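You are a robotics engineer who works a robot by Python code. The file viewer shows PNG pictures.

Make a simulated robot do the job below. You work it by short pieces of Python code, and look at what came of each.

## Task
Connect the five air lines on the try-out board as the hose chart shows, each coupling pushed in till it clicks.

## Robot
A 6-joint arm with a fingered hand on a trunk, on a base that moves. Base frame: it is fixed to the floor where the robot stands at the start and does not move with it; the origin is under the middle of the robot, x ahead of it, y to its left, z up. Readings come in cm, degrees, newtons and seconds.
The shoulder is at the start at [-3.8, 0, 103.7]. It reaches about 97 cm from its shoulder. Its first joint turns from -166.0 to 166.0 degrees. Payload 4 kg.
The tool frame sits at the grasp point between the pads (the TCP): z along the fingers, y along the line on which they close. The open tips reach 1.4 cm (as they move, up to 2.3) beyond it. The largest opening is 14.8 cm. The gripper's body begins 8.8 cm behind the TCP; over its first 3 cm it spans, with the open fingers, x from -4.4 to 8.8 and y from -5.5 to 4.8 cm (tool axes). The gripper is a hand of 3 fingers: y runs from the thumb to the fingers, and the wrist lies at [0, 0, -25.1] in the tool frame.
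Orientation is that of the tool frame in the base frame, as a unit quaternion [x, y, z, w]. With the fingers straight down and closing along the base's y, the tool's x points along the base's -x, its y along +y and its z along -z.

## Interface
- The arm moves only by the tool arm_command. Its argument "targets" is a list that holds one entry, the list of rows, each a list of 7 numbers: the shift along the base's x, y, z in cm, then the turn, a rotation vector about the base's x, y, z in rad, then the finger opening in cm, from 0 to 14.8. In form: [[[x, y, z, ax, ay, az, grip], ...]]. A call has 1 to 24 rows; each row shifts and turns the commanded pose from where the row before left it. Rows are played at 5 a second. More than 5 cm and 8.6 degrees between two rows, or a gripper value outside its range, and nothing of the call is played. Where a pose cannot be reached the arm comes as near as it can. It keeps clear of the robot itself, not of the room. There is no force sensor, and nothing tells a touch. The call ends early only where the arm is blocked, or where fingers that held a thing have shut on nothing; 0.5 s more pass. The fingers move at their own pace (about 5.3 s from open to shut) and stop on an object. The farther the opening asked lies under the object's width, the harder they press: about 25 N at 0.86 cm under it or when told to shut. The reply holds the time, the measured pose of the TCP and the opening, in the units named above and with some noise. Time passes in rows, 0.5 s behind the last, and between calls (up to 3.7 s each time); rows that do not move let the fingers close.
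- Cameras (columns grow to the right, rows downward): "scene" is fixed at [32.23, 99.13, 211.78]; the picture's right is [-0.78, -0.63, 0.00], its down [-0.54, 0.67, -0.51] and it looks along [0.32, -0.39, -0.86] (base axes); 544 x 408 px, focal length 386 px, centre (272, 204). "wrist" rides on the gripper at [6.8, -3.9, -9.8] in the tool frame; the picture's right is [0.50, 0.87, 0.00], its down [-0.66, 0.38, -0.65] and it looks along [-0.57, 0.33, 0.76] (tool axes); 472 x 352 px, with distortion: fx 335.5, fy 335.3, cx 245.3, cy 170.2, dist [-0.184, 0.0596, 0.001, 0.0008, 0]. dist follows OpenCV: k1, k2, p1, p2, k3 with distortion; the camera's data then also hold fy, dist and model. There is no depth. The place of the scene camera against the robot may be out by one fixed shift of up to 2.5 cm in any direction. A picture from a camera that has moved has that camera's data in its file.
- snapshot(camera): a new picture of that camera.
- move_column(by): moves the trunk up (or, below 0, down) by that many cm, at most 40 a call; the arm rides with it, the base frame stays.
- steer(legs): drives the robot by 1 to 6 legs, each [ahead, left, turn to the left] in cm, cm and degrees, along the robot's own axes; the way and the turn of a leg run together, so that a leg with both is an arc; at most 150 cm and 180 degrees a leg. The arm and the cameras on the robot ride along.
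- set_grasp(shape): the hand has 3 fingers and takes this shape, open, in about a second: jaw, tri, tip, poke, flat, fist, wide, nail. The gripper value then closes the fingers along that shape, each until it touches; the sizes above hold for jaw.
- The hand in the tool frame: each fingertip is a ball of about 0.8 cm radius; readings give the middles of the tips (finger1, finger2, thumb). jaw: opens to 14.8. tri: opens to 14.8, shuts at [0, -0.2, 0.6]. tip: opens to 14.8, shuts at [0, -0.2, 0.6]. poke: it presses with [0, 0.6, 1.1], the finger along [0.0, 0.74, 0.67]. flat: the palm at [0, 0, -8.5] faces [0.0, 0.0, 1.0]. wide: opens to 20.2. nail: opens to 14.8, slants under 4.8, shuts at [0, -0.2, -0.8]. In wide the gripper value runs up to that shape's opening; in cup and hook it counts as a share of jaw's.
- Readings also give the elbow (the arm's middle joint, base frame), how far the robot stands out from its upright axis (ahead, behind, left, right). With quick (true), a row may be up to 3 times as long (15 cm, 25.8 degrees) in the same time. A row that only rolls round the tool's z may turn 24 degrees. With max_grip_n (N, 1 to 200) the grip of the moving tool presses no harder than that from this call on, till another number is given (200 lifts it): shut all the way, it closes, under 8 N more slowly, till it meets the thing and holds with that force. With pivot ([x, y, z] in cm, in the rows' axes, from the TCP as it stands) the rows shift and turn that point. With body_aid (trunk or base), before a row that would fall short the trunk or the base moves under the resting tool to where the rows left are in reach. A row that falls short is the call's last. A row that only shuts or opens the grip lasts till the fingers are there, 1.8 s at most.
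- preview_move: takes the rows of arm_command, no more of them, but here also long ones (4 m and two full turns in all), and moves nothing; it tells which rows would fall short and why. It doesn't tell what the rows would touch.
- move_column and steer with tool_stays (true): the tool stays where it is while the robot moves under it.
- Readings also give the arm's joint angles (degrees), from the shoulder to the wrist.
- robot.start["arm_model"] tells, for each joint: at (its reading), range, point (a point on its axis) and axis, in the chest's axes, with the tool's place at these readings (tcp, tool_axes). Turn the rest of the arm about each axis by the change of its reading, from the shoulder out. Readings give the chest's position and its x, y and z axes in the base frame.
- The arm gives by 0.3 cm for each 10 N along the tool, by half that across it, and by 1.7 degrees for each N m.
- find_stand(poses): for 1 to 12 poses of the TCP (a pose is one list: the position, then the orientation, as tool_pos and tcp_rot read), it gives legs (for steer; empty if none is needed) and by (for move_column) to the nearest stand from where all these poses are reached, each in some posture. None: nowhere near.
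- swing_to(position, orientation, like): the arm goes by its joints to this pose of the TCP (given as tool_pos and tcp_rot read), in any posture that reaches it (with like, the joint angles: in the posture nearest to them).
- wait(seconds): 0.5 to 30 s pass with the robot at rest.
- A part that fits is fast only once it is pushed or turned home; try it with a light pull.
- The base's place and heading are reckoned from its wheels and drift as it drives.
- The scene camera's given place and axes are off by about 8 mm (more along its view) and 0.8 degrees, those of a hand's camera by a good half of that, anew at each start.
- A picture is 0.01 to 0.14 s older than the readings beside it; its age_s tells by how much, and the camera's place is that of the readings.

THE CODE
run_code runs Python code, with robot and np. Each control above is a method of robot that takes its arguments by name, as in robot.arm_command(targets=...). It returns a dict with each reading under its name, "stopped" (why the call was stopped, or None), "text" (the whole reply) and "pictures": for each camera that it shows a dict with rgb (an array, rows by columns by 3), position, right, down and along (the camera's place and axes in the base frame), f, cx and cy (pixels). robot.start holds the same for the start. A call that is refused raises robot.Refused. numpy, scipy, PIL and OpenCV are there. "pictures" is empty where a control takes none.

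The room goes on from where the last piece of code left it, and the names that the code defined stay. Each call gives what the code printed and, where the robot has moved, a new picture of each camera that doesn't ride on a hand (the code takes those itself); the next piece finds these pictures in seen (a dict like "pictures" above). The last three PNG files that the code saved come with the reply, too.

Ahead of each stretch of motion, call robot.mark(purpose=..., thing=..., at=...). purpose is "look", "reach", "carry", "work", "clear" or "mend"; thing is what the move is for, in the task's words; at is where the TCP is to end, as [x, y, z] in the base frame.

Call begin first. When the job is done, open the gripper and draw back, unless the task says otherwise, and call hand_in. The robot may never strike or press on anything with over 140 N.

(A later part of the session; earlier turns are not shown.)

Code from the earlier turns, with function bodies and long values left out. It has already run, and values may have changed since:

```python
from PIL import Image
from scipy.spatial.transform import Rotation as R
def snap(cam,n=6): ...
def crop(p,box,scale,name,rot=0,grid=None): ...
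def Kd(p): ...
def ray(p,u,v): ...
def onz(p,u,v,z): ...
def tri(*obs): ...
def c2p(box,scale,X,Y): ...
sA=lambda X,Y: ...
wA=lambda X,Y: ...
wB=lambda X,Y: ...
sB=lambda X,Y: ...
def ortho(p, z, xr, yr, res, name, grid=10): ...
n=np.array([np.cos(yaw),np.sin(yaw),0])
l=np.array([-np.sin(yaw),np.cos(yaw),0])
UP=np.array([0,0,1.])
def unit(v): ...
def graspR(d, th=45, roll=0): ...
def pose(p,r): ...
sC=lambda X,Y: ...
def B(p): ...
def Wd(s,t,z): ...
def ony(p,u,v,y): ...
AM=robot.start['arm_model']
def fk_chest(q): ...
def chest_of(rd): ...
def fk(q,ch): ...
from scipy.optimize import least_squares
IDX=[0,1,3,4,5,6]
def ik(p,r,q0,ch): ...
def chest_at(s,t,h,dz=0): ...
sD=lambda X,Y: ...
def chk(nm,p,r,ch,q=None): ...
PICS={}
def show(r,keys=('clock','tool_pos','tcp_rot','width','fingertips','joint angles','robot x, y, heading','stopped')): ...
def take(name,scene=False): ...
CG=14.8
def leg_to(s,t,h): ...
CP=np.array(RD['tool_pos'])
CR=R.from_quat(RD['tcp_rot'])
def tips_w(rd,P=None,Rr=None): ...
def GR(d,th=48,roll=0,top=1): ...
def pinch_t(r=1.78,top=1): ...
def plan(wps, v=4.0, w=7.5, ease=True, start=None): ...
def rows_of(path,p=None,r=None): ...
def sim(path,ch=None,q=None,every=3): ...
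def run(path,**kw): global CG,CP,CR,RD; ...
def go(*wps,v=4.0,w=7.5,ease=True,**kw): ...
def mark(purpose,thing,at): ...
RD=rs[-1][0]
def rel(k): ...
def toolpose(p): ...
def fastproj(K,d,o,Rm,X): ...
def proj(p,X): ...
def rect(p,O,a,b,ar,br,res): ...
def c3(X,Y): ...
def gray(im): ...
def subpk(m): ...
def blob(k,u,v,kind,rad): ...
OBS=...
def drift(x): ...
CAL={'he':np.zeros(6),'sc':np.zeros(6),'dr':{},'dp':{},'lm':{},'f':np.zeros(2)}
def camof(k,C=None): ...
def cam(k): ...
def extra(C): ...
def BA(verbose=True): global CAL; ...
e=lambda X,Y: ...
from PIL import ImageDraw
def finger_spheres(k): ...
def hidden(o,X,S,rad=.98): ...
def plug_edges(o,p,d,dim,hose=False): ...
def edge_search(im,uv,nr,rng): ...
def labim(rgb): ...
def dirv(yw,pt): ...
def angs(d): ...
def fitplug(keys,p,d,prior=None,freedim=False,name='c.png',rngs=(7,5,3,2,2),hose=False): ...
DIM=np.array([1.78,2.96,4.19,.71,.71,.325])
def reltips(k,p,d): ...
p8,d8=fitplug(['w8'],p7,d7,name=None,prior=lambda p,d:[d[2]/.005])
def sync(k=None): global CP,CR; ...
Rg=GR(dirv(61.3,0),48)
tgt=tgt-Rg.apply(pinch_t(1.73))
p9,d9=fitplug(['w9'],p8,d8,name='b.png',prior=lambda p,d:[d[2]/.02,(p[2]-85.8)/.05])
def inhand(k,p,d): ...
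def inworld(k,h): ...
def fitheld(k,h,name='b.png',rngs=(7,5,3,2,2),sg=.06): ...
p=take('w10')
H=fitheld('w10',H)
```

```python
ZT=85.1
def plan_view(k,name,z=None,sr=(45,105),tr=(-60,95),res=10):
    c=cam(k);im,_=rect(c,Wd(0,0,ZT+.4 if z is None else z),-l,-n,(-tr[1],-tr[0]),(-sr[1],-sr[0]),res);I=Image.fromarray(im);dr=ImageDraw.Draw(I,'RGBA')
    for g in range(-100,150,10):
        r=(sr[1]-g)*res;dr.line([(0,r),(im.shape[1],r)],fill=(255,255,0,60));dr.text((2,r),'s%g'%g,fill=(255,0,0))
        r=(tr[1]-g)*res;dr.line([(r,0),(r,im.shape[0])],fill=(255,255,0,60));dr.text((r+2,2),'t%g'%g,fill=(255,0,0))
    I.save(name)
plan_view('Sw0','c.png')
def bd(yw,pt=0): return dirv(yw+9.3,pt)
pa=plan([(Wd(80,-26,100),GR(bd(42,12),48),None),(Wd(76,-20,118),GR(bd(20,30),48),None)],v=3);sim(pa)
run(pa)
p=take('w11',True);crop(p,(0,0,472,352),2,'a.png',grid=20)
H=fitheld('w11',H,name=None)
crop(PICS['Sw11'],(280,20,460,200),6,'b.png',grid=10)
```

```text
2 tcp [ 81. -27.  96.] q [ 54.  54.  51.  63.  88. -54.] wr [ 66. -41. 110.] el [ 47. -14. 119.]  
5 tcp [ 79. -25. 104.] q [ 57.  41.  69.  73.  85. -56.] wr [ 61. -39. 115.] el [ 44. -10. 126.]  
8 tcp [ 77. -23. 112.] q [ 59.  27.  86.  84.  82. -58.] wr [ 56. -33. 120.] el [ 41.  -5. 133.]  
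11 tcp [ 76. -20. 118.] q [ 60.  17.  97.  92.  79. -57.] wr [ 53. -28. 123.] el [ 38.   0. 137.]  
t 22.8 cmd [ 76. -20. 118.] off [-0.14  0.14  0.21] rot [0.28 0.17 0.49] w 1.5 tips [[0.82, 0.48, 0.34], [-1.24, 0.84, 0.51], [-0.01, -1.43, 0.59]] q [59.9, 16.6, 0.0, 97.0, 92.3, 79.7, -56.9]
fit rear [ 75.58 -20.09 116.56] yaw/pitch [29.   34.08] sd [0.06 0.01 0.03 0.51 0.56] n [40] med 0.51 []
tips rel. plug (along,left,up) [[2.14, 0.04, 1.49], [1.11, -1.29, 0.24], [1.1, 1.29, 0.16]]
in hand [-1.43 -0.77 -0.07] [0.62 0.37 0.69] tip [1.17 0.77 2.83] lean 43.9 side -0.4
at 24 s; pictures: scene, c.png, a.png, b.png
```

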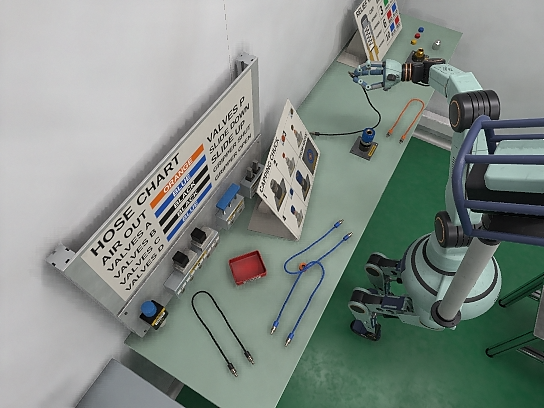

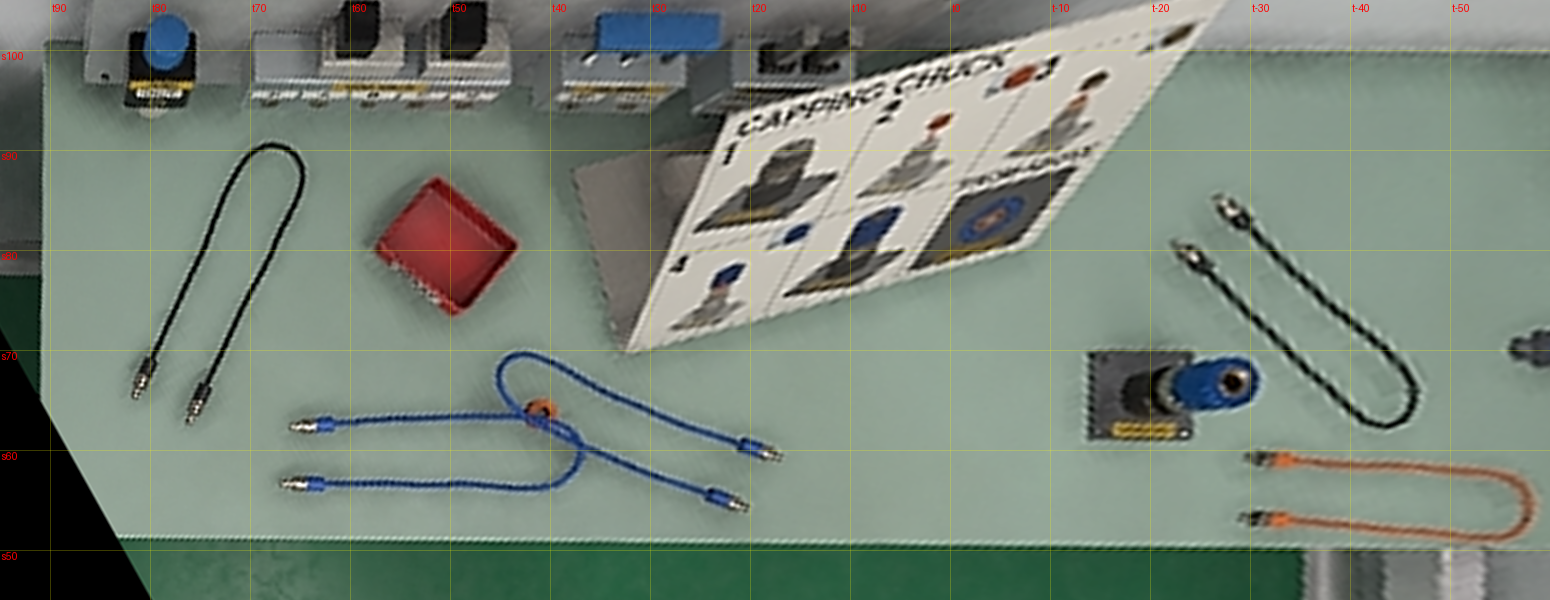

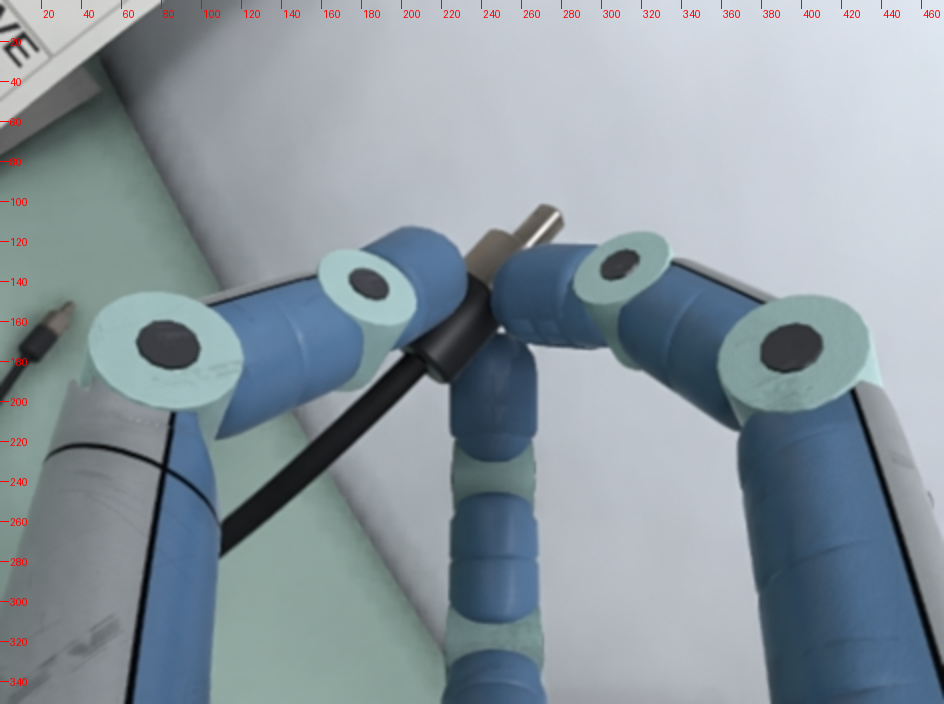

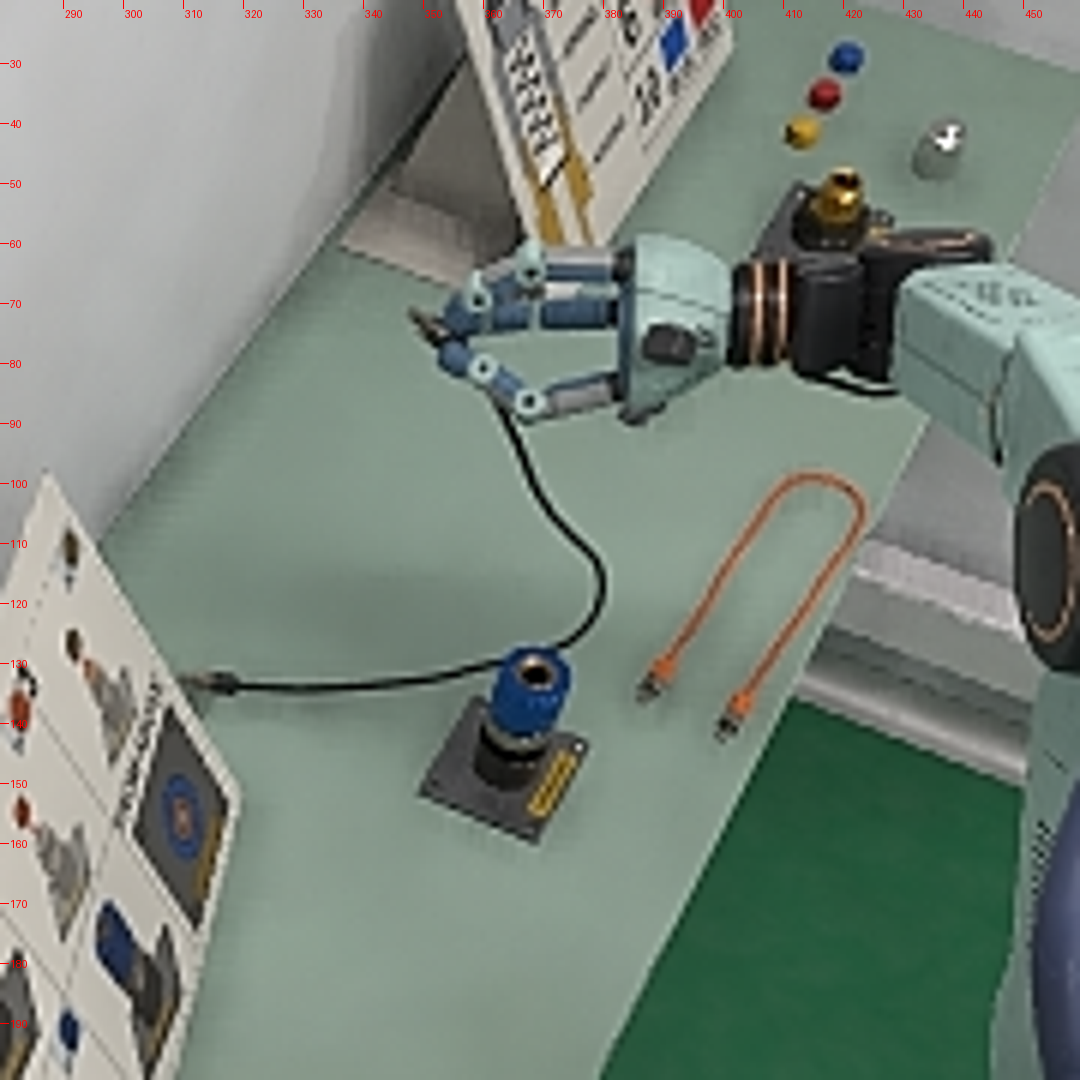

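```python
pa=plan([(Wd(77,-19,134),GR(bd(10,55),44),None),(Wd(73,-5,141),GR(bd(15,60),44),None),(Wd(68,12,141),GR(bd(25,60),44),None)],v=3);q=sim(pa,every=2)
print(robot.preview_move(targets=[rows_of(pa)])['text'])
pb_=plan([(Wd(66,40,135),GR(bd(20,55),44),None),(Wd(72,52,115),GR(bd(5,25),44),None),(Wd(82,56,101),GR(bd(0,5),44),None),(Wd(88,56,95),GR(bd(0,0),44),None)],v=3,start=pa[-1]);sim(pb_,q=q)
```

```text
1 tcp [ 76. -20. 122.] q [ 60.  14.  97.  96.  79. -56.] wr [ 53. -28. 125.] el [ 38.   1. 137.]  
3 tcp [ 77. -20. 127.] q [ 60.  11.  97. 103.  78. -54.] wr [ 53. -26. 128.] el [ 37.   3. 138.]  
5 tcp [ 77. -19. 133.] q [ 59.   7.  99. 113.  76. -54.] wr [ 53. -24. 130.] el [ 36.   5. 139.]  
7 tcp [ 76. -16. 137.] q [ 58.   2. 100. 116.  76. -51.] wr [ 52. -21. 133.] el [ 34.   8. 140.]  
9 tcp [ 75. -11. 140.] q [ 56.  -5. 106. 117.  76. -50.] wr [ 51. -16. 135.] el [ 32.  12. 141.]  
11 tcp [ 73.  -5. 141.] q [ 53. -12. 112. 118.  75. -51.] wr [ 50. -12. 135.] el [ 29.  16. 141.]  
13 tcp [ 71.   0. 141.] q [ 49. -19. 118. 118.  74. -51.] wr [ 48.  -7. 135.] el [ 26.  19. 141.]  
15 tcp [ 70.   6. 141.] q [ 44. -25. 122. 118.  72. -51.] wr [ 47.  -3. 135.] el [ 23.  21. 140.]  
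17 tcp [ 68.  11. 141.] q [ 38. -30. 126. 118.  69. -51.] wr [ 46.   1. 135.] el [ 19.  22. 140.]  
18 tcp [ 68.  12. 141.] q [ 36. -31. 127. 118.  67. -52.] wr [ 46.   2. 135.] el [ 18.  22. 139.]  
would fall short: row 13, 14, 15, 16, 17, 18, 19 (row 13: the arm would meet the robot's body; short by 0.6 cm and 0.0 degrees; another posture of the arm reaches the last pose; with body_aid the robot looks for a place from which the rows are in reach)
fingertips at the last pose, as now bent (base frame): [[65.1, 22.9, 142.0], [66.5, 22.1, 140.4], [64.9, 24.2, 140.5]]
2 tcp [ 67.  18. 141.] q [ 17. -38. 130. 123.  47. -60.] wr [ 45.   9. 135.] el [ 12.  18. 138.]  
5 tcp [ 66.  27. 139.] q [ -21.  -40.  132.  174.   24. -118.] wr [ 44.  18. 134.] el [ 11.   5. 138.] LIMIT [4] 
6 tcp [ 66.  30. 139.] q [ -32.  -38.  132.  199.   27. -145.] wr [ 43.  21. 134.] el [ 14.   2. 138.] LIMIT [4] 
7 tcp [ 66.  33. 138.] q [ -41.  -35.  132.  213.   33. -160.] wr [ 43.  24. 133.] el [ 18.   1. 139.] LIMIT [4] 
8 tcp [ 66.  35. 137.] q [ -48.  -31.  131.  221.   39. -167.] wr [ 43.  27. 133.] el [ 21.   1. 139.] LIMIT [4] 
9 tcp [ 66.  38. 136.] q [ -53.  -27.  130.  225.   45. -171.] wr [ 43.  29. 132.] el [ 23.   2. 140.] LIMIT [4, 6] 
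10 tcp [ 66.  41. 135.] q [ -58.  -23.  128.  230.   50. -174.] wr [ 43.  32. 131.] el [ 26.   3. 140.] LIMIT [4, 6] 
11 tcp [ 66.  43. 133.] q [ -62.  -19.  125.  238.   53. -179.] wr [ 42.  35. 131.] el [ 28.   5. 140.] LIMIT [4, 6] 
12 tcp [ 67.  45. 130.] q [ -64.  -14.  123.  243.   55. -181.] wr [ 43.  38. 131.] el [ 29.   7. 141.] LIMIT [4, 6] 
13 tcp [ 67.  46. 128.] q [ -64.  -11.  121.  247.   57. -182.] wr [ 43.  40. 130.] el [ 30.  10. 141.] LIMIT [4, 6] 
14 tcp [ 68.  47. 126.] q [ -65.   -7.  119.  250.   57. -182.] wr [ 44.  42. 129.] el [ 32.  12. 141.] LIMIT [4, 6] 
15 tcp [ 69.  49. 123.] q [ -64.   -3.  117.  254.   58. -182.] wr [ 45.  44. 128.] el [ 33.  14. 140.] LIMIT [4, 6] 
16 tcp [ 70.  50. 121.] q [ -64.    1.  114.  257.   58. -183.] wr [ 46.  46. 126.] el [ 34.  16. 140.] LIMIT [4, 6] 
17 tcp [ 71.  51. 118.] q [ -63.    4.  112.  260.   57. -184.] wr [ 47.  48. 125.] el [ 35.  19. 139.] LIMIT [4, 6] 
18 tcp [ 72.  52. 115.] q [ -62.    8.  108.  264.   57. -185.] wr [ 48.  50. 124.] el [ 36.  21. 139.] LIMIT [4, 6] 
19 tcp [ 73.  53. 113.] q [ -61.   12.  105.  268.   55. -187.] wr [ 50.  51. 123.] el [ 37.  22. 138.] LIMIT [4, 6] 
20 tcp [ 74.  54. 111.] q [ -59.   15.  101.  271.   53. -189.] wr [ 52.  52. 122.] el [ 38.  24. 137.] LIMIT [4, 6] 
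21 tcp [ 76.  55. 108.] q [ -58.   19.   97.  275.   51. -192.] wr [ 54.  53. 121.] el [ 39.  26. 136.] LIMIT [4, 6] 
22 tcp [ 78.  55. 106.] q [ -56.   22.   93.  279.   49. -196.] wr [ 57.  54. 120.] el [ 41.  27. 134.] LIMIT [4, 6] 
23 tcp [ 80.  56. 104.] q [ -54.   26.   88.  284.   48. -200.] wr [ 59.  55. 119.] el [ 42.  29. 133.] LIMIT [4, 6] 
24 tcp [ 81.  56. 102.] q [ -52.   30.   83.  289.   46. -205.] wr [ 62.  56. 118.] el [ 44.  30. 131.] LIMIT [4, 6] 
25 tcp [ 83.  56. 100.] q [ -50.   33.   79.  293.   45. -209.] wr [ 65.  56. 116.] el [ 45.  30. 130.] LIMIT [4, 6] 
26 tcp [85. 56. 97.] q [ -48.   36.   75.  296.   44. -213.] wr [ 67.  56. 115.] el [ 47.  31. 128.] LIMIT [4, 6] 
27 tcp [87. 56. 96.] q [ -46.   39.   71.  299.   43. -217.] wr [ 69.  56. 114.] el [ 48.  32. 126.] LIMIT [4, 6] 
28 tcp [88. 56. 95.] q [ -45.   41.   69.  301.   43. -219.] wr [ 71.  56. 113.] el [ 49.  32. 125.] LIMIT [4, 6]
at 27 s; pictures: scene
```

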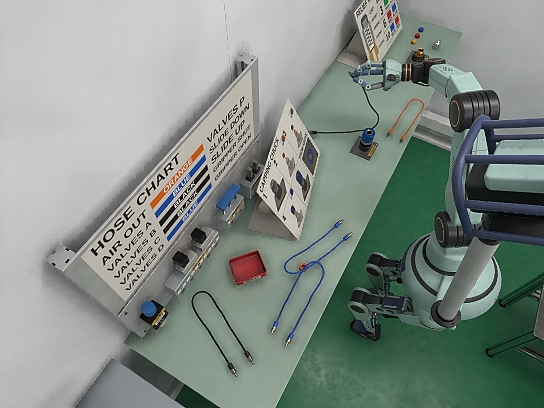

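```python
def ok(path,verbose=False):
    ch=chest_of(RD);q=RD['joint angles'];good=True;Q=[]
    for P,Rr,g in path:
        q,e=ik(P,Rr,q,ch);Q.append(q[IDX])
        if e>.1 or q[3]<20 or any(not AM['range'][j][0]+1<q[j]<AM['range'][j][1]-1 for j in IDX): good=False
    Q=np.array(Q);print('q min',Q.min(0).round(0),'max',Q.max(0).round(0),'end',Q[-1].round(0),'maxstep',np.abs(np.diff(np.vstack([np.array(RD['joint angles'])[IDX],Q]),axis=0)).max().round(0))
    sub=path if len(path)<=24 else [path[i] for i in np.linspace(0,len(path)-1,24).round().astype(int)]
    t=robot.preview_move(targets=[rows_of(sub)])['text'].split('\n')[0]
    if 'every row' not in t: good=False;print(t)
    if not good or verbose: sim(path)
    return good
pa=plan([(Wd(77,-19,133),GR(bd(25,48),44),None),(Wd(73,-7,140),GR(bd(48,50),44),None),(Wd(68,8,140),GR(bd(55,48),44),None)],v=3)
if ok(pa):
    run(pa)
    p=take('w12',True);crop(p,(0,0,472,352),2,'a.png',grid=20)
    H=fitheld('w12',H,name=None)
    crop(PICS['Sw12'],(260,20,460,240),5,'b.png',grid=10)
```

```text
q min [ 49.  -8.  77.  93.  80. -56.] max [ 61.  17. 100. 102. 107. -35.] end [ 49.  -8. 100.  98. 105. -39.] maxstep 5.0
t 31.3 cmd [ 68.   8. 140.] off [-0.05  0.03  0.02] rot [ 0.33 -0.07 -0.07] w 1.56 tips [[0.87, 0.38, 0.3], [-1.24, 0.84, 0.51], [-0.05, -1.35, 0.42]] q [49.3, -8.2, 0.0, 100.5, 97.9, 105.1, -38.7]
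fit rear [ 68.05   8.03 138.35] yaw/pitch [63.88 48.41] sd [0.06 0.04 0.03 0.79 0.72] n [35] med 0.59 []
tips rel. plug (along,left,up) [[2.11, 0.17, 1.54], [1.11, -1.27, 0.27], [0.99, 1.22, 0.31]]
in hand [-1.46 -0.76 -0.05] [0.62 0.36 0.69] tip [1.15 0.76 2.85] lean 43.8 side -0.1
at 32 s; pictures: scene, a.png, b.png
```

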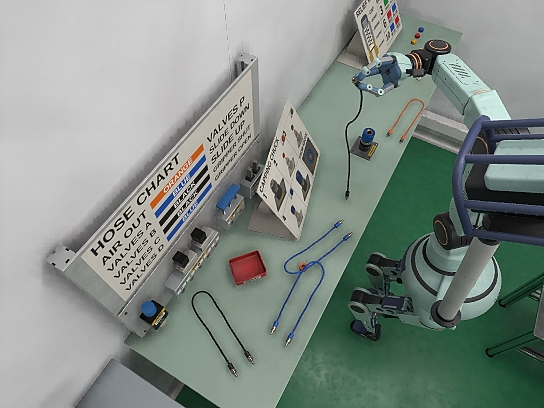

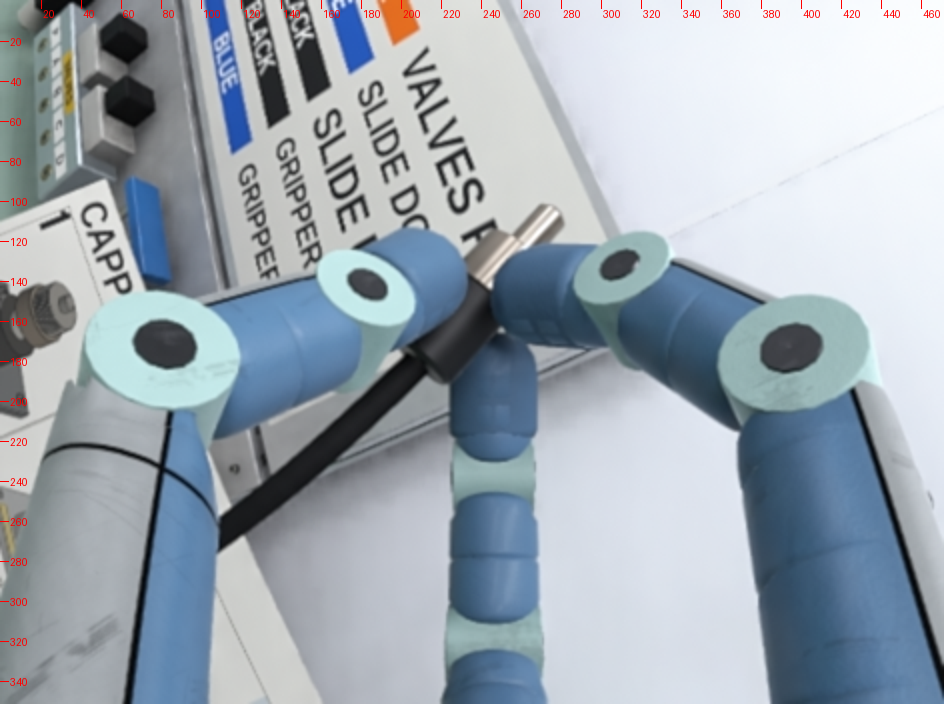

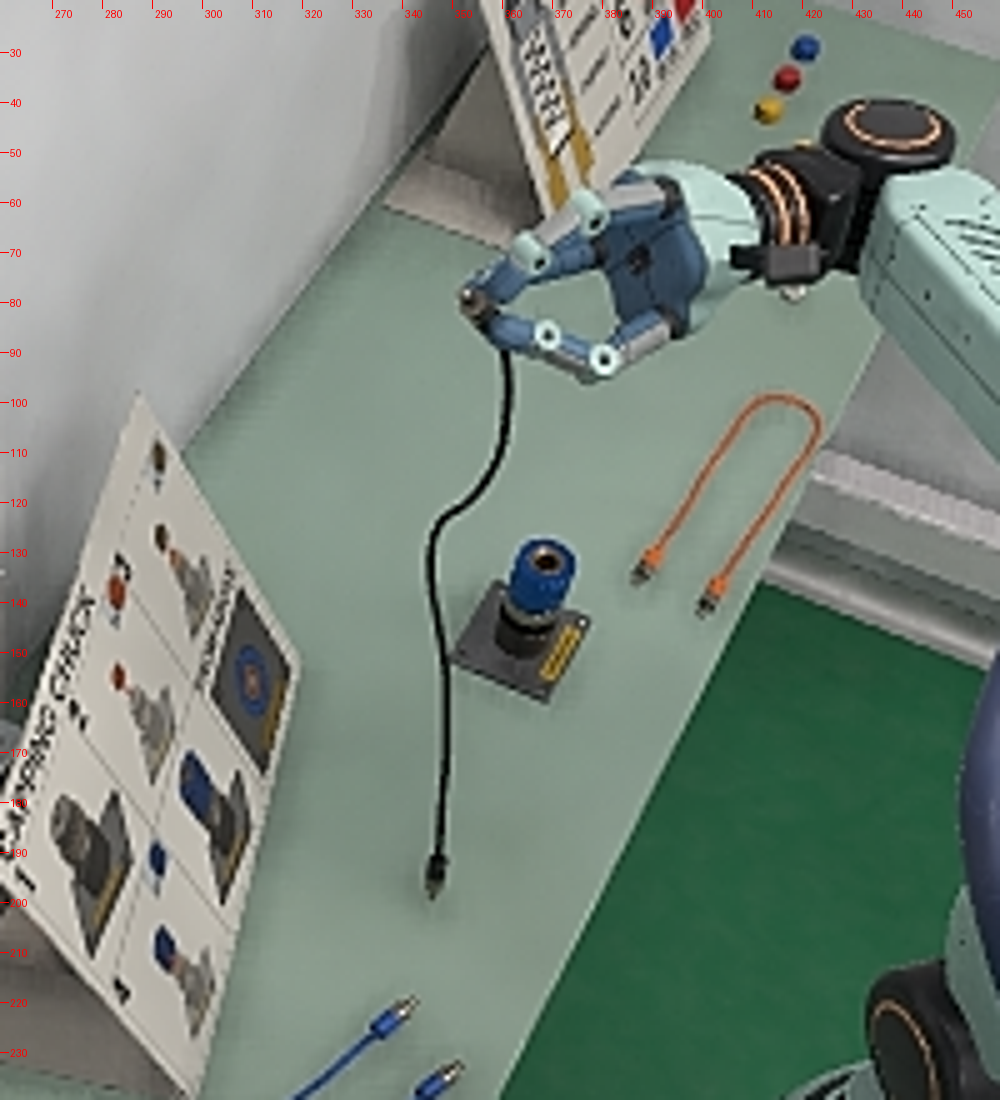

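```python
def handfor(H,tip,d,roll=0):
    r0=GR(d,np.degrees(np.arcsin(H[1][2])),roll);a=r0.apply(H[1]);ax=np.cross(a,unit(d));r=R.from_rotvec(ax*(np.arcsin(min(1,np.linalg.norm(ax)))/(np.linalg.norm(ax)+1e-12)))*r0
    return np.array(tip)-r.apply(H[0]+DIM[2]*H[1]),r
PC=CAL['lm']['C'];print(B(PC))
P1,R1=handfor(H,PC-6.5*n+UP*6+l*1,n)
pa=plan([(Wd(67,24,133),GR(bd(55,32),44),None),(Wd(67,40,121),GR(bd(42,14),44),None),(Wd(72,52,109),GR(bd(22,3),44),None),(P1,R1,None)],v=3.2)
if ok(pa):
    run(pa)
    p=take('w13',True);crop(p,(0,0,472,352),3,'a.png',grid=20)
    H=fitheld('w13',H,name=None)
    crop(PICS['Sw13'],(160,150,400,350),5,'b.png',grid=10)
```

```text
[91.27 56.11 94.12]
q min [-53. -28.  75. -63.  15. -39.] max [ 48.  32. 121.  97. 103. 143.] end [-51.  32.  75. -58.  48. 142.] maxstep 37.0
t 36.9 cmd [ 81.8   57.19 101.22] off [-0.14  0.05 -0.08] rot [0.01 0.16 0.08] w 1.55 tips [[0.87, 0.38, 0.3], [-1.27, 0.72, 0.59], [-0.05, -1.35, 0.42]] q [-51.0, 32.2, 0.0, 75.9, -57.9, 48.0, 142.6]
fit rear [80.47 57.07 99.96] yaw/pitch [12.29  2.77] sd [0.03 0.04 0.06 0.5  0.65] n [37] med 0.52 []
tips rel. plug (along,left,up) [[2.2, 0.13, 1.47], [1.05, -1.18, 0.15], [1.07, 1.23, 0.29]]
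in hand [-1.52 -0.72 -0.02] [0.68 0.34 0.65] tip [1.32 0.68 2.72] lean 40.9 side 2.8
at 38 s; pictures: scene, a.png, b.png
```

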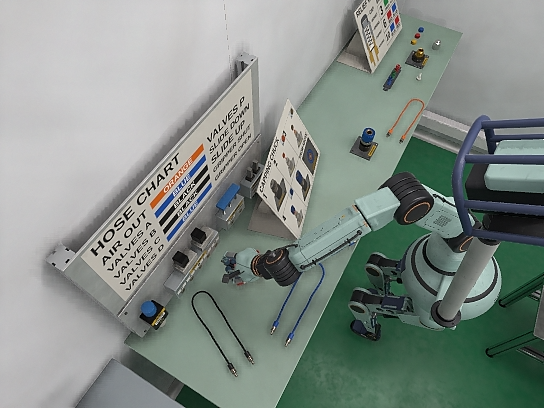

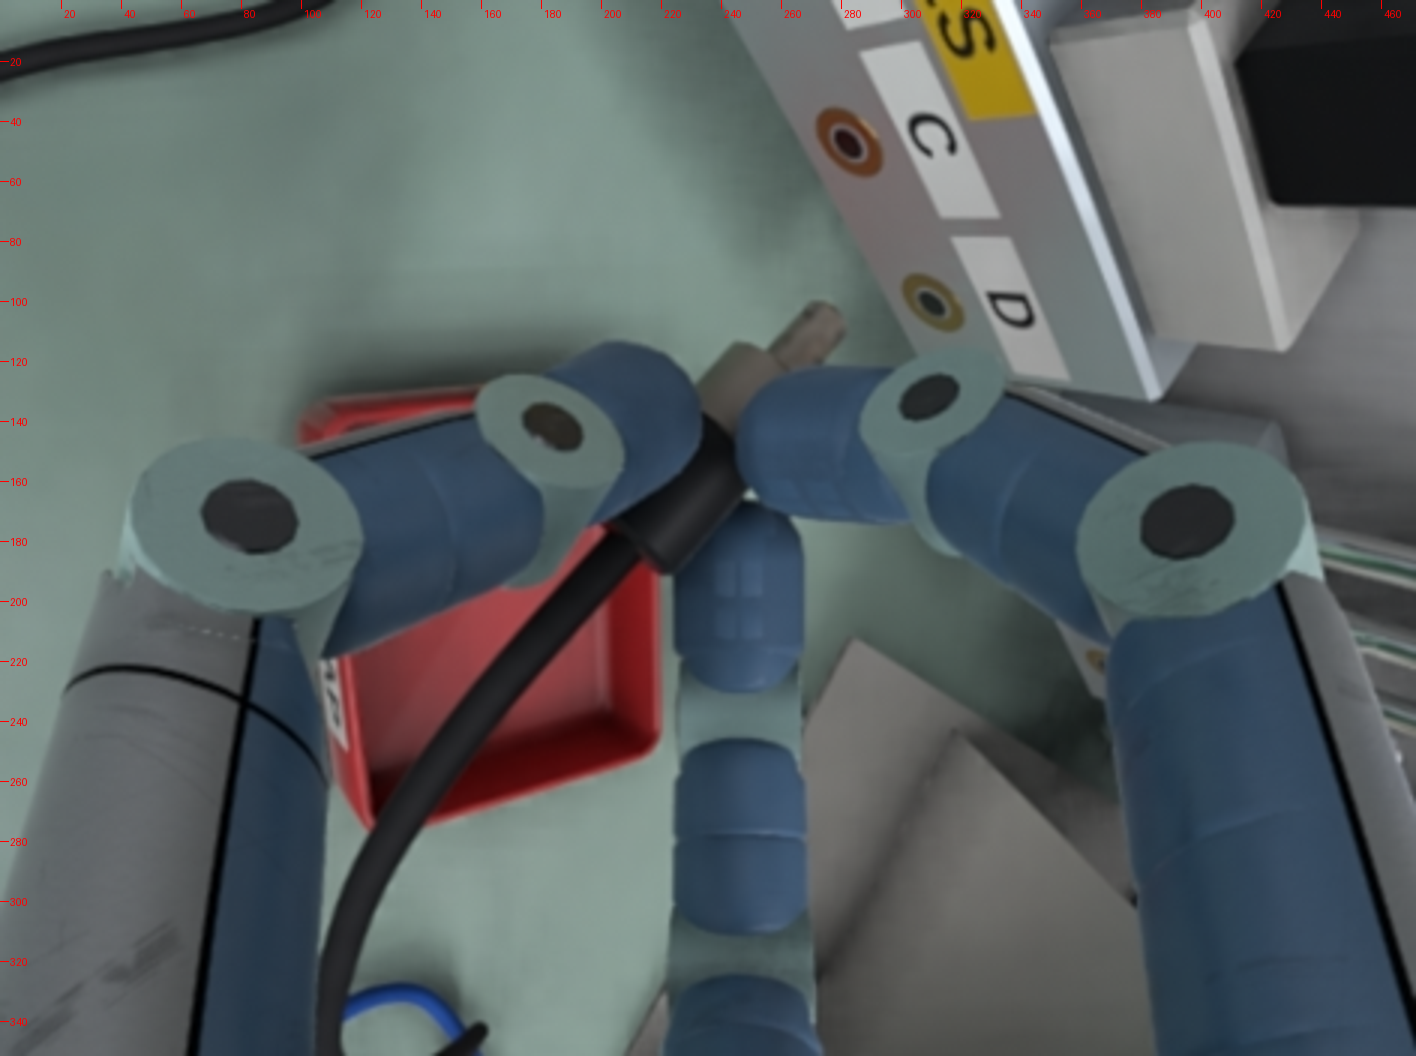

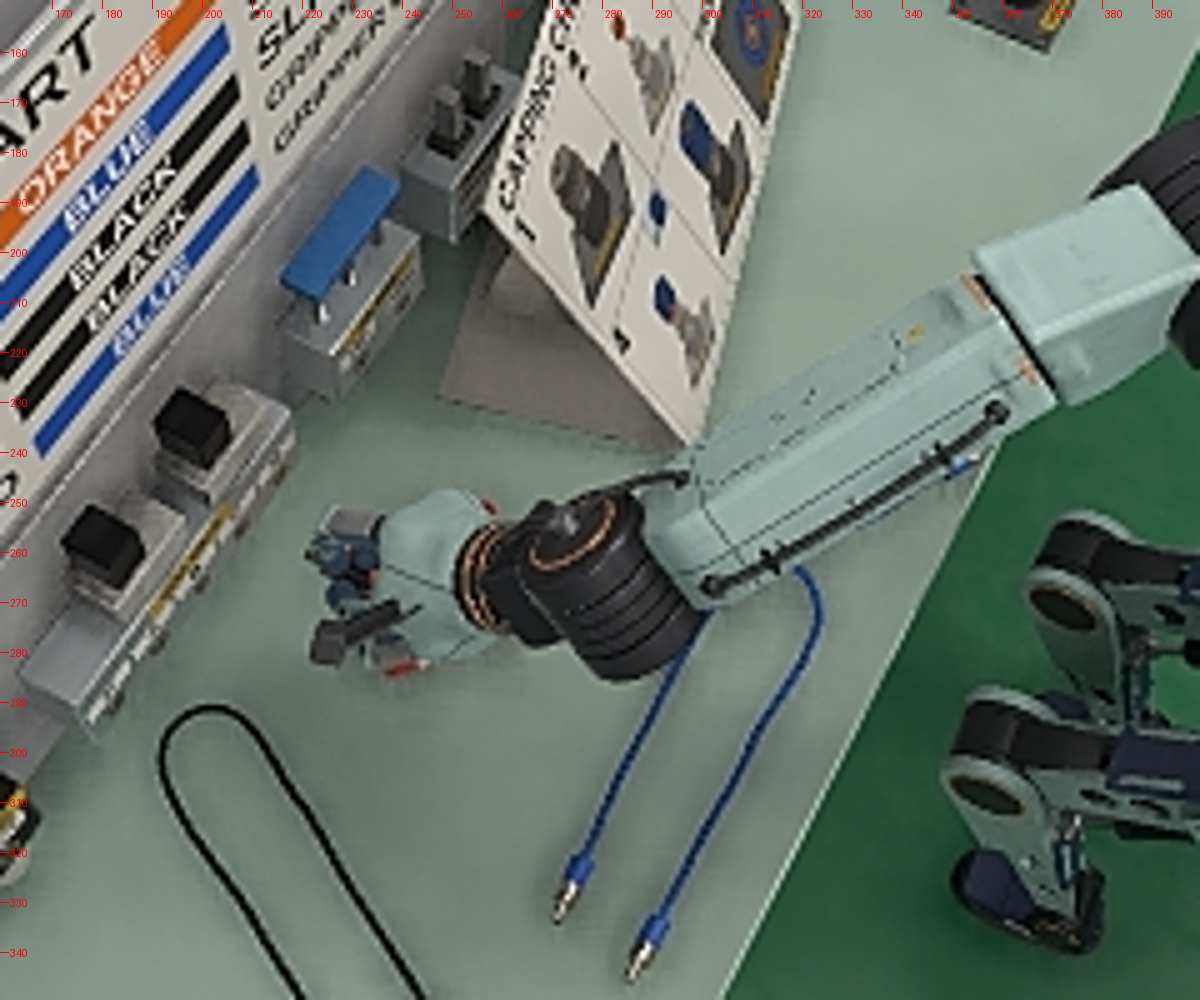

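```python
def fitring(k,X,radii=(.33,.8),rngs=(5,3,2,1.5),name=None,uv0=None):
    c=cam(k);im=labim(c['rgb']);S=finger_spheres(k);ph=np.linspace(0,2*np.pi,32,endpoint=False);U=np.outer(np.cos(ph),l)+np.outer(np.sin(ph),UP);T=np.cross(n,U)
    if uv0 is not None: o,r=ray(c,*uv0);X=o+r*((X-o)@n)/(r@n)
    x=np.r_[0,0,radii]
    if HELD is not None:
        p,d=inworld(k,HELD);S1=p+np.outer(np.linspace(0,2.7,10),d);S2=p+np.outer(np.linspace(2.9,4.1,8),d)
    mod=lambda x:np.vstack([X+x[0]*l+x[1]*UP+r*U for r in x[2:]])
    for rng in rngs:
        Y=mod(x);uv=proj(c,Y);t=proj(c,Y+.01*np.vstack([T]*len(radii)))-uv;t/=np.linalg.norm(t,axis=1)[:,None];nr=np.stack([t[:,1],-t[:,0]],1)
        q,g=edge_search(im,uv,nr,rng);good=(g>1.5)&~hidden(c['position'],Y,S,.9)&(uv>3).all(1)&(uv<[468,348]).all(1)
        if HELD is not None: good&=~hidden(c['position'],Y,S1,.85)&~hidden(c['position'],Y,S2,.45)
        s=least_squares(lambda x:np.r_[((proj(c,mod(x))-q)*nr).sum(1)[good]/.4,(x[2:]-radii)/.02],x,loss='cauchy',f_scale=1.5);x=s.x
    Xc=X+x[0]*l+x[1]*UP;m=proj(c,Xc)
    if name:
        h=30;mi=m.astype(int);I=Image.fromarray(c['rgb']).crop((mi[0]-h,mi[1]-h,mi[0]+h,mi[1]+h)).resize((600,600),Image.BICUBIC);dr=ImageDraw.Draw(I)
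        for a,b,o_ in zip(proj(c,mod(x)),q,good):
            A=(a+.5-mi+h)*10;Bq=(b+.5-mi+h)*10
            if o_: dr.ellipse([*(Bq-2),*(Bq+2)],fill=(0,255,0))
            dr.ellipse([*(A-1.5),*(A+1.5)],fill=(255,0,0) if o_ else (255,255,0))
        I.save(name)
    print('ring',k,B(Xc),x[2:],int(good.sum()),np.median(np.abs(s.fun)).round(2),m);return m,Xc
HELD=H
for nm,uv in(('C',c3(849,143)),('D',c3(932,303))):
    m,_=fitring('w13',CAL['lm'][nm],uv0=uv);OBS.append(('w13',nm,*m,.25))
for nm,uv in zip('PABCD',((44,21),(43,45),(42.5,74),(43,104),(44,137))): pass
c=cam('w12');print([(nm,proj(c,CAL['lm'][nm]).round(1),np.round(blob('w12',*proj(c,CAL['lm'][nm]),'nb',3.5),1)) for nm in 'PABCD'])
for nm in 'PABCD': OBS.append(('w12',nm,*blob('w12',*proj(c,CAL['lm'][nm]),'nb',3.5),.6))
BA(False);print(CAL['he'],CAL['sd']['he']);PC=CAL['lm']['C'];print(B(PC),CAL['sd']['lm']['C'])
H=fitheld('w13',H,name=None)
P1,R1=handfor(H,PC-1.3*n,n)
pa=plan([(P1-1.5*n+UP*.7,R1,None),(P1,R1,None)],v=2)
if ok(pa):
    run(pa)
    p=take('w14');crop(p,(0,0,472,352),3,'a.png',grid=20)
    H=HELD=fitheld('w14',H,name='b.png')
    m,_=fitring('w14',PC,name='c.png')
```

```text
ring w13 [91.27 56.05 94.11] [0.52 0.85] 64 0.06 [282.37  47.33]
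ring w13 [91.24 51.53 94.11] [0.46 0.87] 64 0.37 [310.41 100.6 ]
[('P', array([20.3, 22.2]), array([20.1, 21.9])), ('A', array([20.6, 36.7]), array([20.6, 36.9])), ('B', array([21.1, 52.1]), array([21. , 52.2])), ('C', array([21.7, 68.5]), array([21.6, 68.5])), ('D', array([22.4, 85.8]), array([22.2, 85.8]))]
[-0.03  0.01  0.28 -0.1  -0.13  0.3 ] [0.13 0.1  0.14 0.11 0.09 0.09]
[91.22 56.08 94.15] [0.09 0.08 0.12]
fit rear [80.48 57.07 99.93] yaw/pitch [12.24  2.86] sd [0.03 0.03 0.05 0.49 0.65] n [38] med 0.52 []
tips rel. plug (along,left,up) [[2.19, 0.14, 1.51], [1.04, -1.18, 0.19], [1.06, 1.23, 0.33]]
in hand [-1.53 -0.73  0.01] [0.68 0.34 0.65] tip [1.31 0.68 2.75] lean 40.8 side 2.7
q min [-51.  33.  66. -58.  47. 138.] max [-46.  41.  76. -53.  48. 143.] end [-46.  41.  66. -53.  47. 138.] maxstep 3.0
t 43.1 cmd [87.01 56.15 95.27] off [-0.13  0.06 -0.02] rot [ 0.17  0.14 -0.21] w 1.59 tips [[0.87, 0.38, 0.3], [-1.15, 0.78, 0.51], [-0.06, -1.54, 0.43]] q [-45.8, 41.4, 0.0, 66.2, -53.1, 46.7, 138.1]
fit rear [85.59 56.22 94.2 ] yaw/pitch [ 9.48 -0.85] sd [0.02 0.03 0.05 0.49 0.68] n [42] med 0.83 []
tips rel. plug (along,left,up) [[2.19, 0.04, 1.46], [1.1, -1.26, 0.27], [1.02, 1.3, 0.2]]
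in hand [-1.46 -0.78 -0.06] [0.67 0.33 0.66] tip [1.35 0.59 2.72] lean 41.6 side 3.0
ring w14 [91.22 56.04 94.2 ] [0.51 0.88] 64 0.09 [297.66  83.93]
at 43 s; pictures: scene, a.png, b.png, c.png
```

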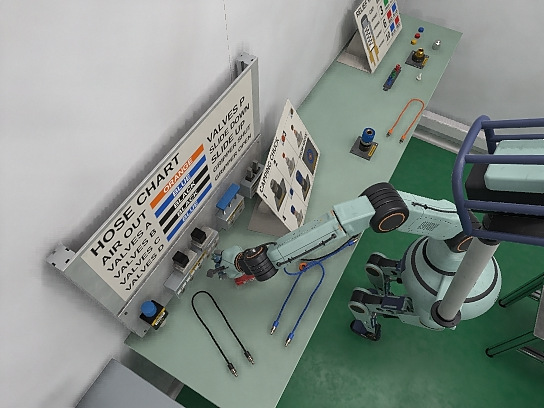

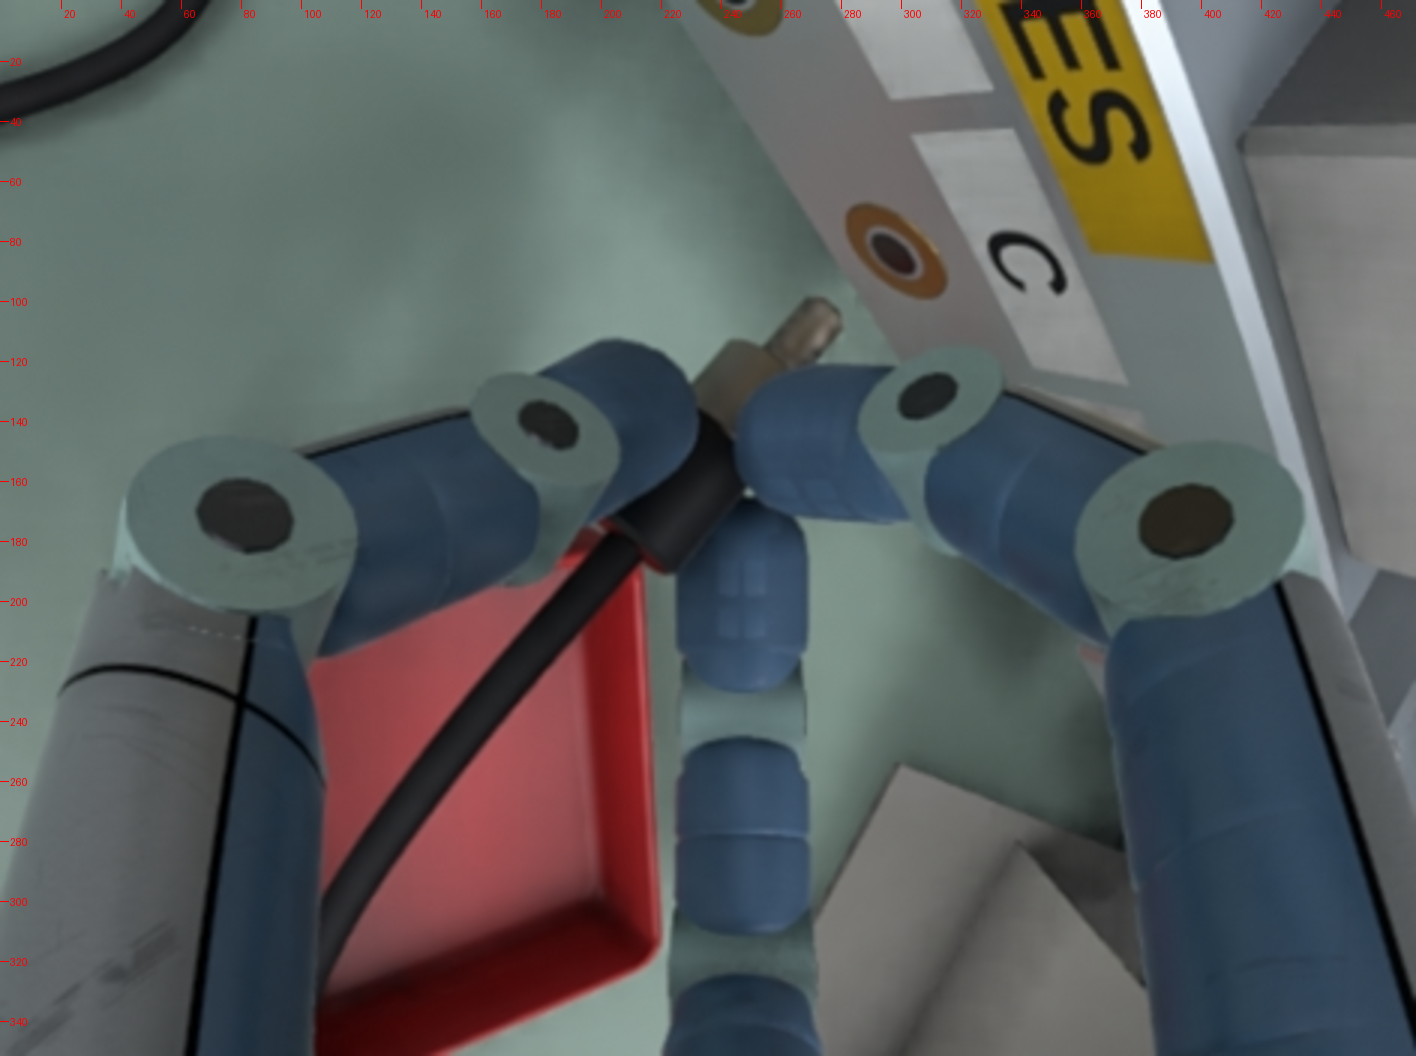

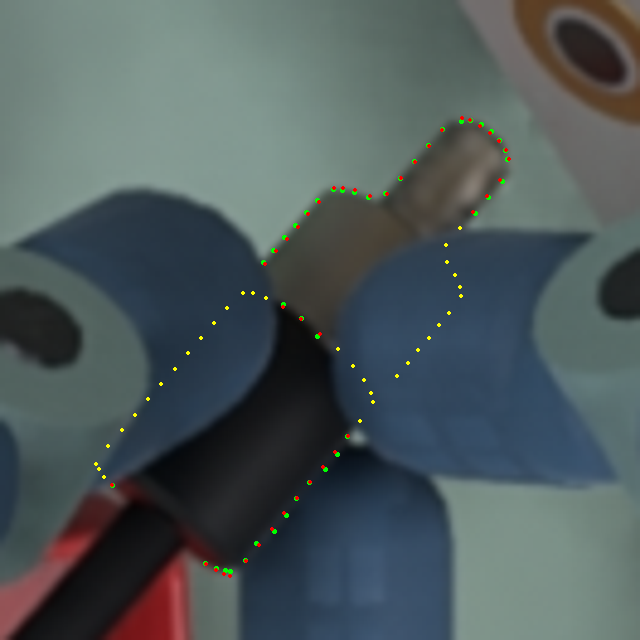

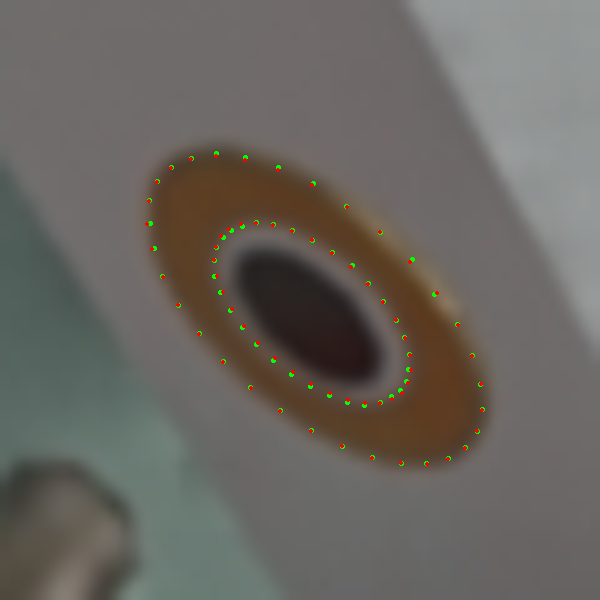

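```python
_hid=hidden;FACE=1e9
def hidden(o,X,S,rad=.98):
    h=_hid(o,X,S,rad)
    return h|(X@n>FACE-.05) if rad==.98 else h
def aim(k,port,H):
    global HELD
    HELD=H;m,X=fitring(k,port,radii=(.51,.89));p,d=inworld(k,H);e=X-(p+DIM[2]*d);print('port - tip',B(e),'dir',B(d).round(3));return e,X
e,X=aim('w14',PC,H);lat=e-(e@n)*n;FACE=X@n
mark('work','black air line into VALVES C',CP+e+1.3*n)
P0=CP+e
run([(P0-.8*n,CR,CG),(P0-.3*n,CR,CG),(P0,CR,CG),(P0+.25*n,CR,CG),(P0+.5*n,CR,CG)])
p=take('w15');crop(p,(150,50,350,220),5,'a.png',grid=20)
H2=fitheld('w15',H,name=None);e,X=aim('w15',PC,H2)
if e@n<-.35:
    run([(P0+.8*n,CR,CG),(P0+1.05*n,CR,CG),(P0+1.3*n,CR,CG)])
    p=take('w16');crop(p,(150,50,350,220),5,'b.png',grid=20)
    H2=fitheld('w16',H2,name='c.png');e,X=aim('w16',PC,H2)
```

```text
ring w14 [91.22 56.04 94.2 ] [0.51 0.88] 64 0.06 [297.66  83.93]
port - tip [ 1.44 -0.2   0.06] dir [ 1.    0.   -0.01]
t 44.5 cmd [88.94 55.95 95.33] off [-0.24  0.29  0.05] rot [ 0.14  0.01 -0.06] w 1.5 tips [[0.75, 0.48, 0.31], [-1.43, 0.63, 0.55], [0.02, -1.47, 0.58]] q [-44.6, 43.5, 0.0, 61.7, -50.9, 47.3, 134.4]
fit rear [87.26 56.1  94.08] yaw/pitch [11.47  4.49] sd [0.02 0.03 0.05 0.62 0.98] n [31] med 0.54 []
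tips rel. plug (along,left,up) [[2.42, -0.13, 1.43], [1.0, -1.24, 0.17], [1.4, 1.28, 0.26]]
in hand [-1.71 -0.86  0.03] [0.74 0.33 0.59] tip [1.38 0.51 2.5 ] lean 36.2 side 4.9
ring w15 [91.22 56.09 94.16] [0.5  0.88] 32 0.16 [268.7 110.7]
port - tip [-0.21 -0.17 -0.25] dir [1.   0.04 0.08]
at 45 s; pictures: scene, a.png
```

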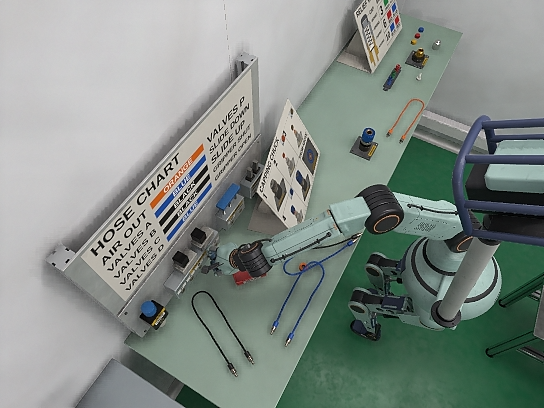

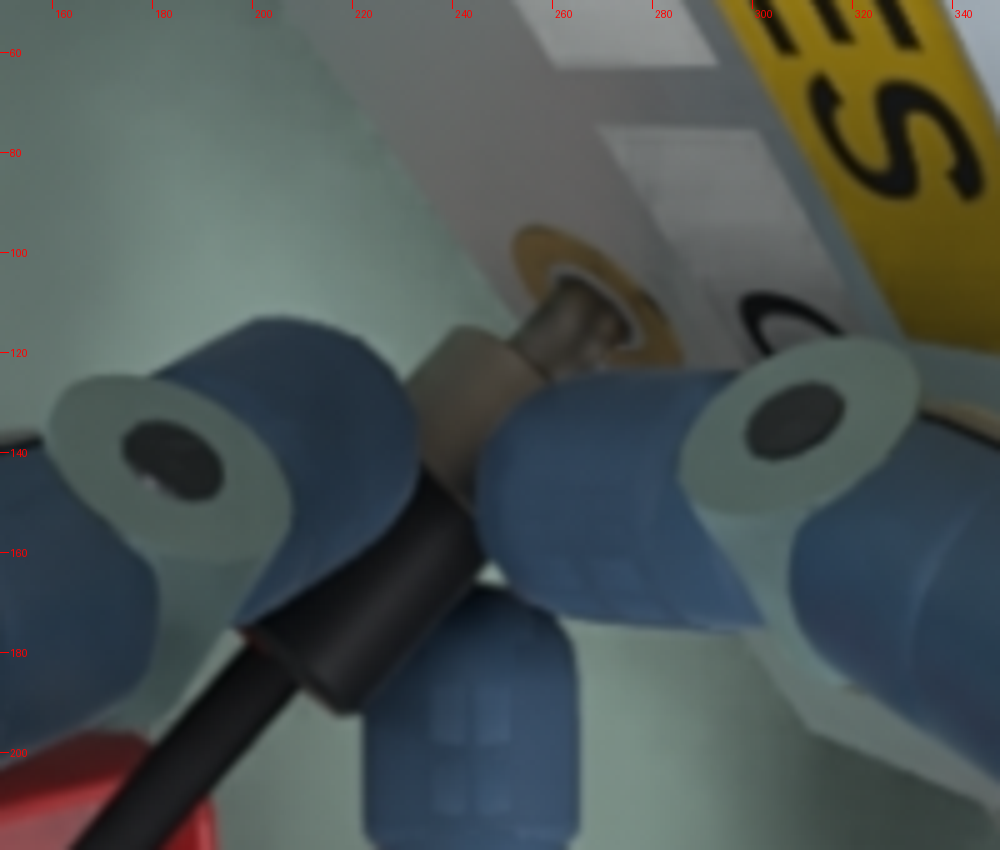

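```python
def fitin(k,h,port,name='b.png',rngs=(4,3,2,2)):
    global HELD,FACE
    HELD=h;m,X=fitring(k,port,radii=(.51,.89),rngs=(3,2,1.5));FACE=X@n-.15
    def pr(p,d):
        e=p+d*((X-p)@n)/(d@n)-X;return [e@l/.05,e[2]/.05]
    p,d=fitplug([k],*inworld(k,h),prior=pr,name=name,rngs=rngs);reltips(k,p,d);h=inhand(k,p,d);dep=(p+DIM[2]*d-X)@n
    print('DEPTH %.2f'%dep,'rear rel. port',B(p-X));return h,dep
H3,dep=fitin('w15',H2,PC)
H4=fitheld('w15',H2,name='c.png',sg=1)
im=np.hstack([PICS[k]['rgb'][70:200,190:320] for k in('w14','w15')]).astype(float)
Image.fromarray(np.clip((im/255)**.7*330,0,255).astype(np.uint8)).resize((1560,780),Image.BICUBIC).save('a.png')
for k in('w13','w14','w15'): print(k,B(cam(k)['P']),B(PICS[k]['cmd'][0]))
```

```text
ring w15 [91.22 56.1  94.16] [0.5  0.87] 32 0.13 [268.68 110.67]
fit rear [87.29 56.04 94.  ] yaw/pitch [10.69  2.6 ] sd [0.02 0.03 0.04 0.52 0.72] n [28] med 0.48 []
tips rel. plug (along,left,up) [[2.35, -0.04, 1.59], [0.99, -1.16, 0.28], [1.35, 1.36, 0.38]]
DEPTH 0.25 rear rel. port [-3.93 -0.05 -0.16]
fit rear [87.27 56.07 94.06] yaw/pitch [11.52  4.01] sd [0.02 0.03 0.05 0.58 0.93] n [29] med 0.48 []
tips rel. plug (along,left,up) [[2.4, -0.1, 1.48], [0.99, -1.21, 0.2], [1.39, 1.31, 0.29]]
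in hand [-1.73 -0.84  0.05] [0.73 0.32 0.6 ] tip [1.35 0.52 2.55] lean 36.6 side 5.0
w13 [ 81.7   57.21 101.1 ] [ 81.8   57.19 101.22]
w14 [86.89 56.21 95.23] [87.01 56.15 95.27]
w15 [88.69 56.14 95.35] [88.94 55.95 95.33]
at 45 s; pictures: b.png, c.png, a.png
```

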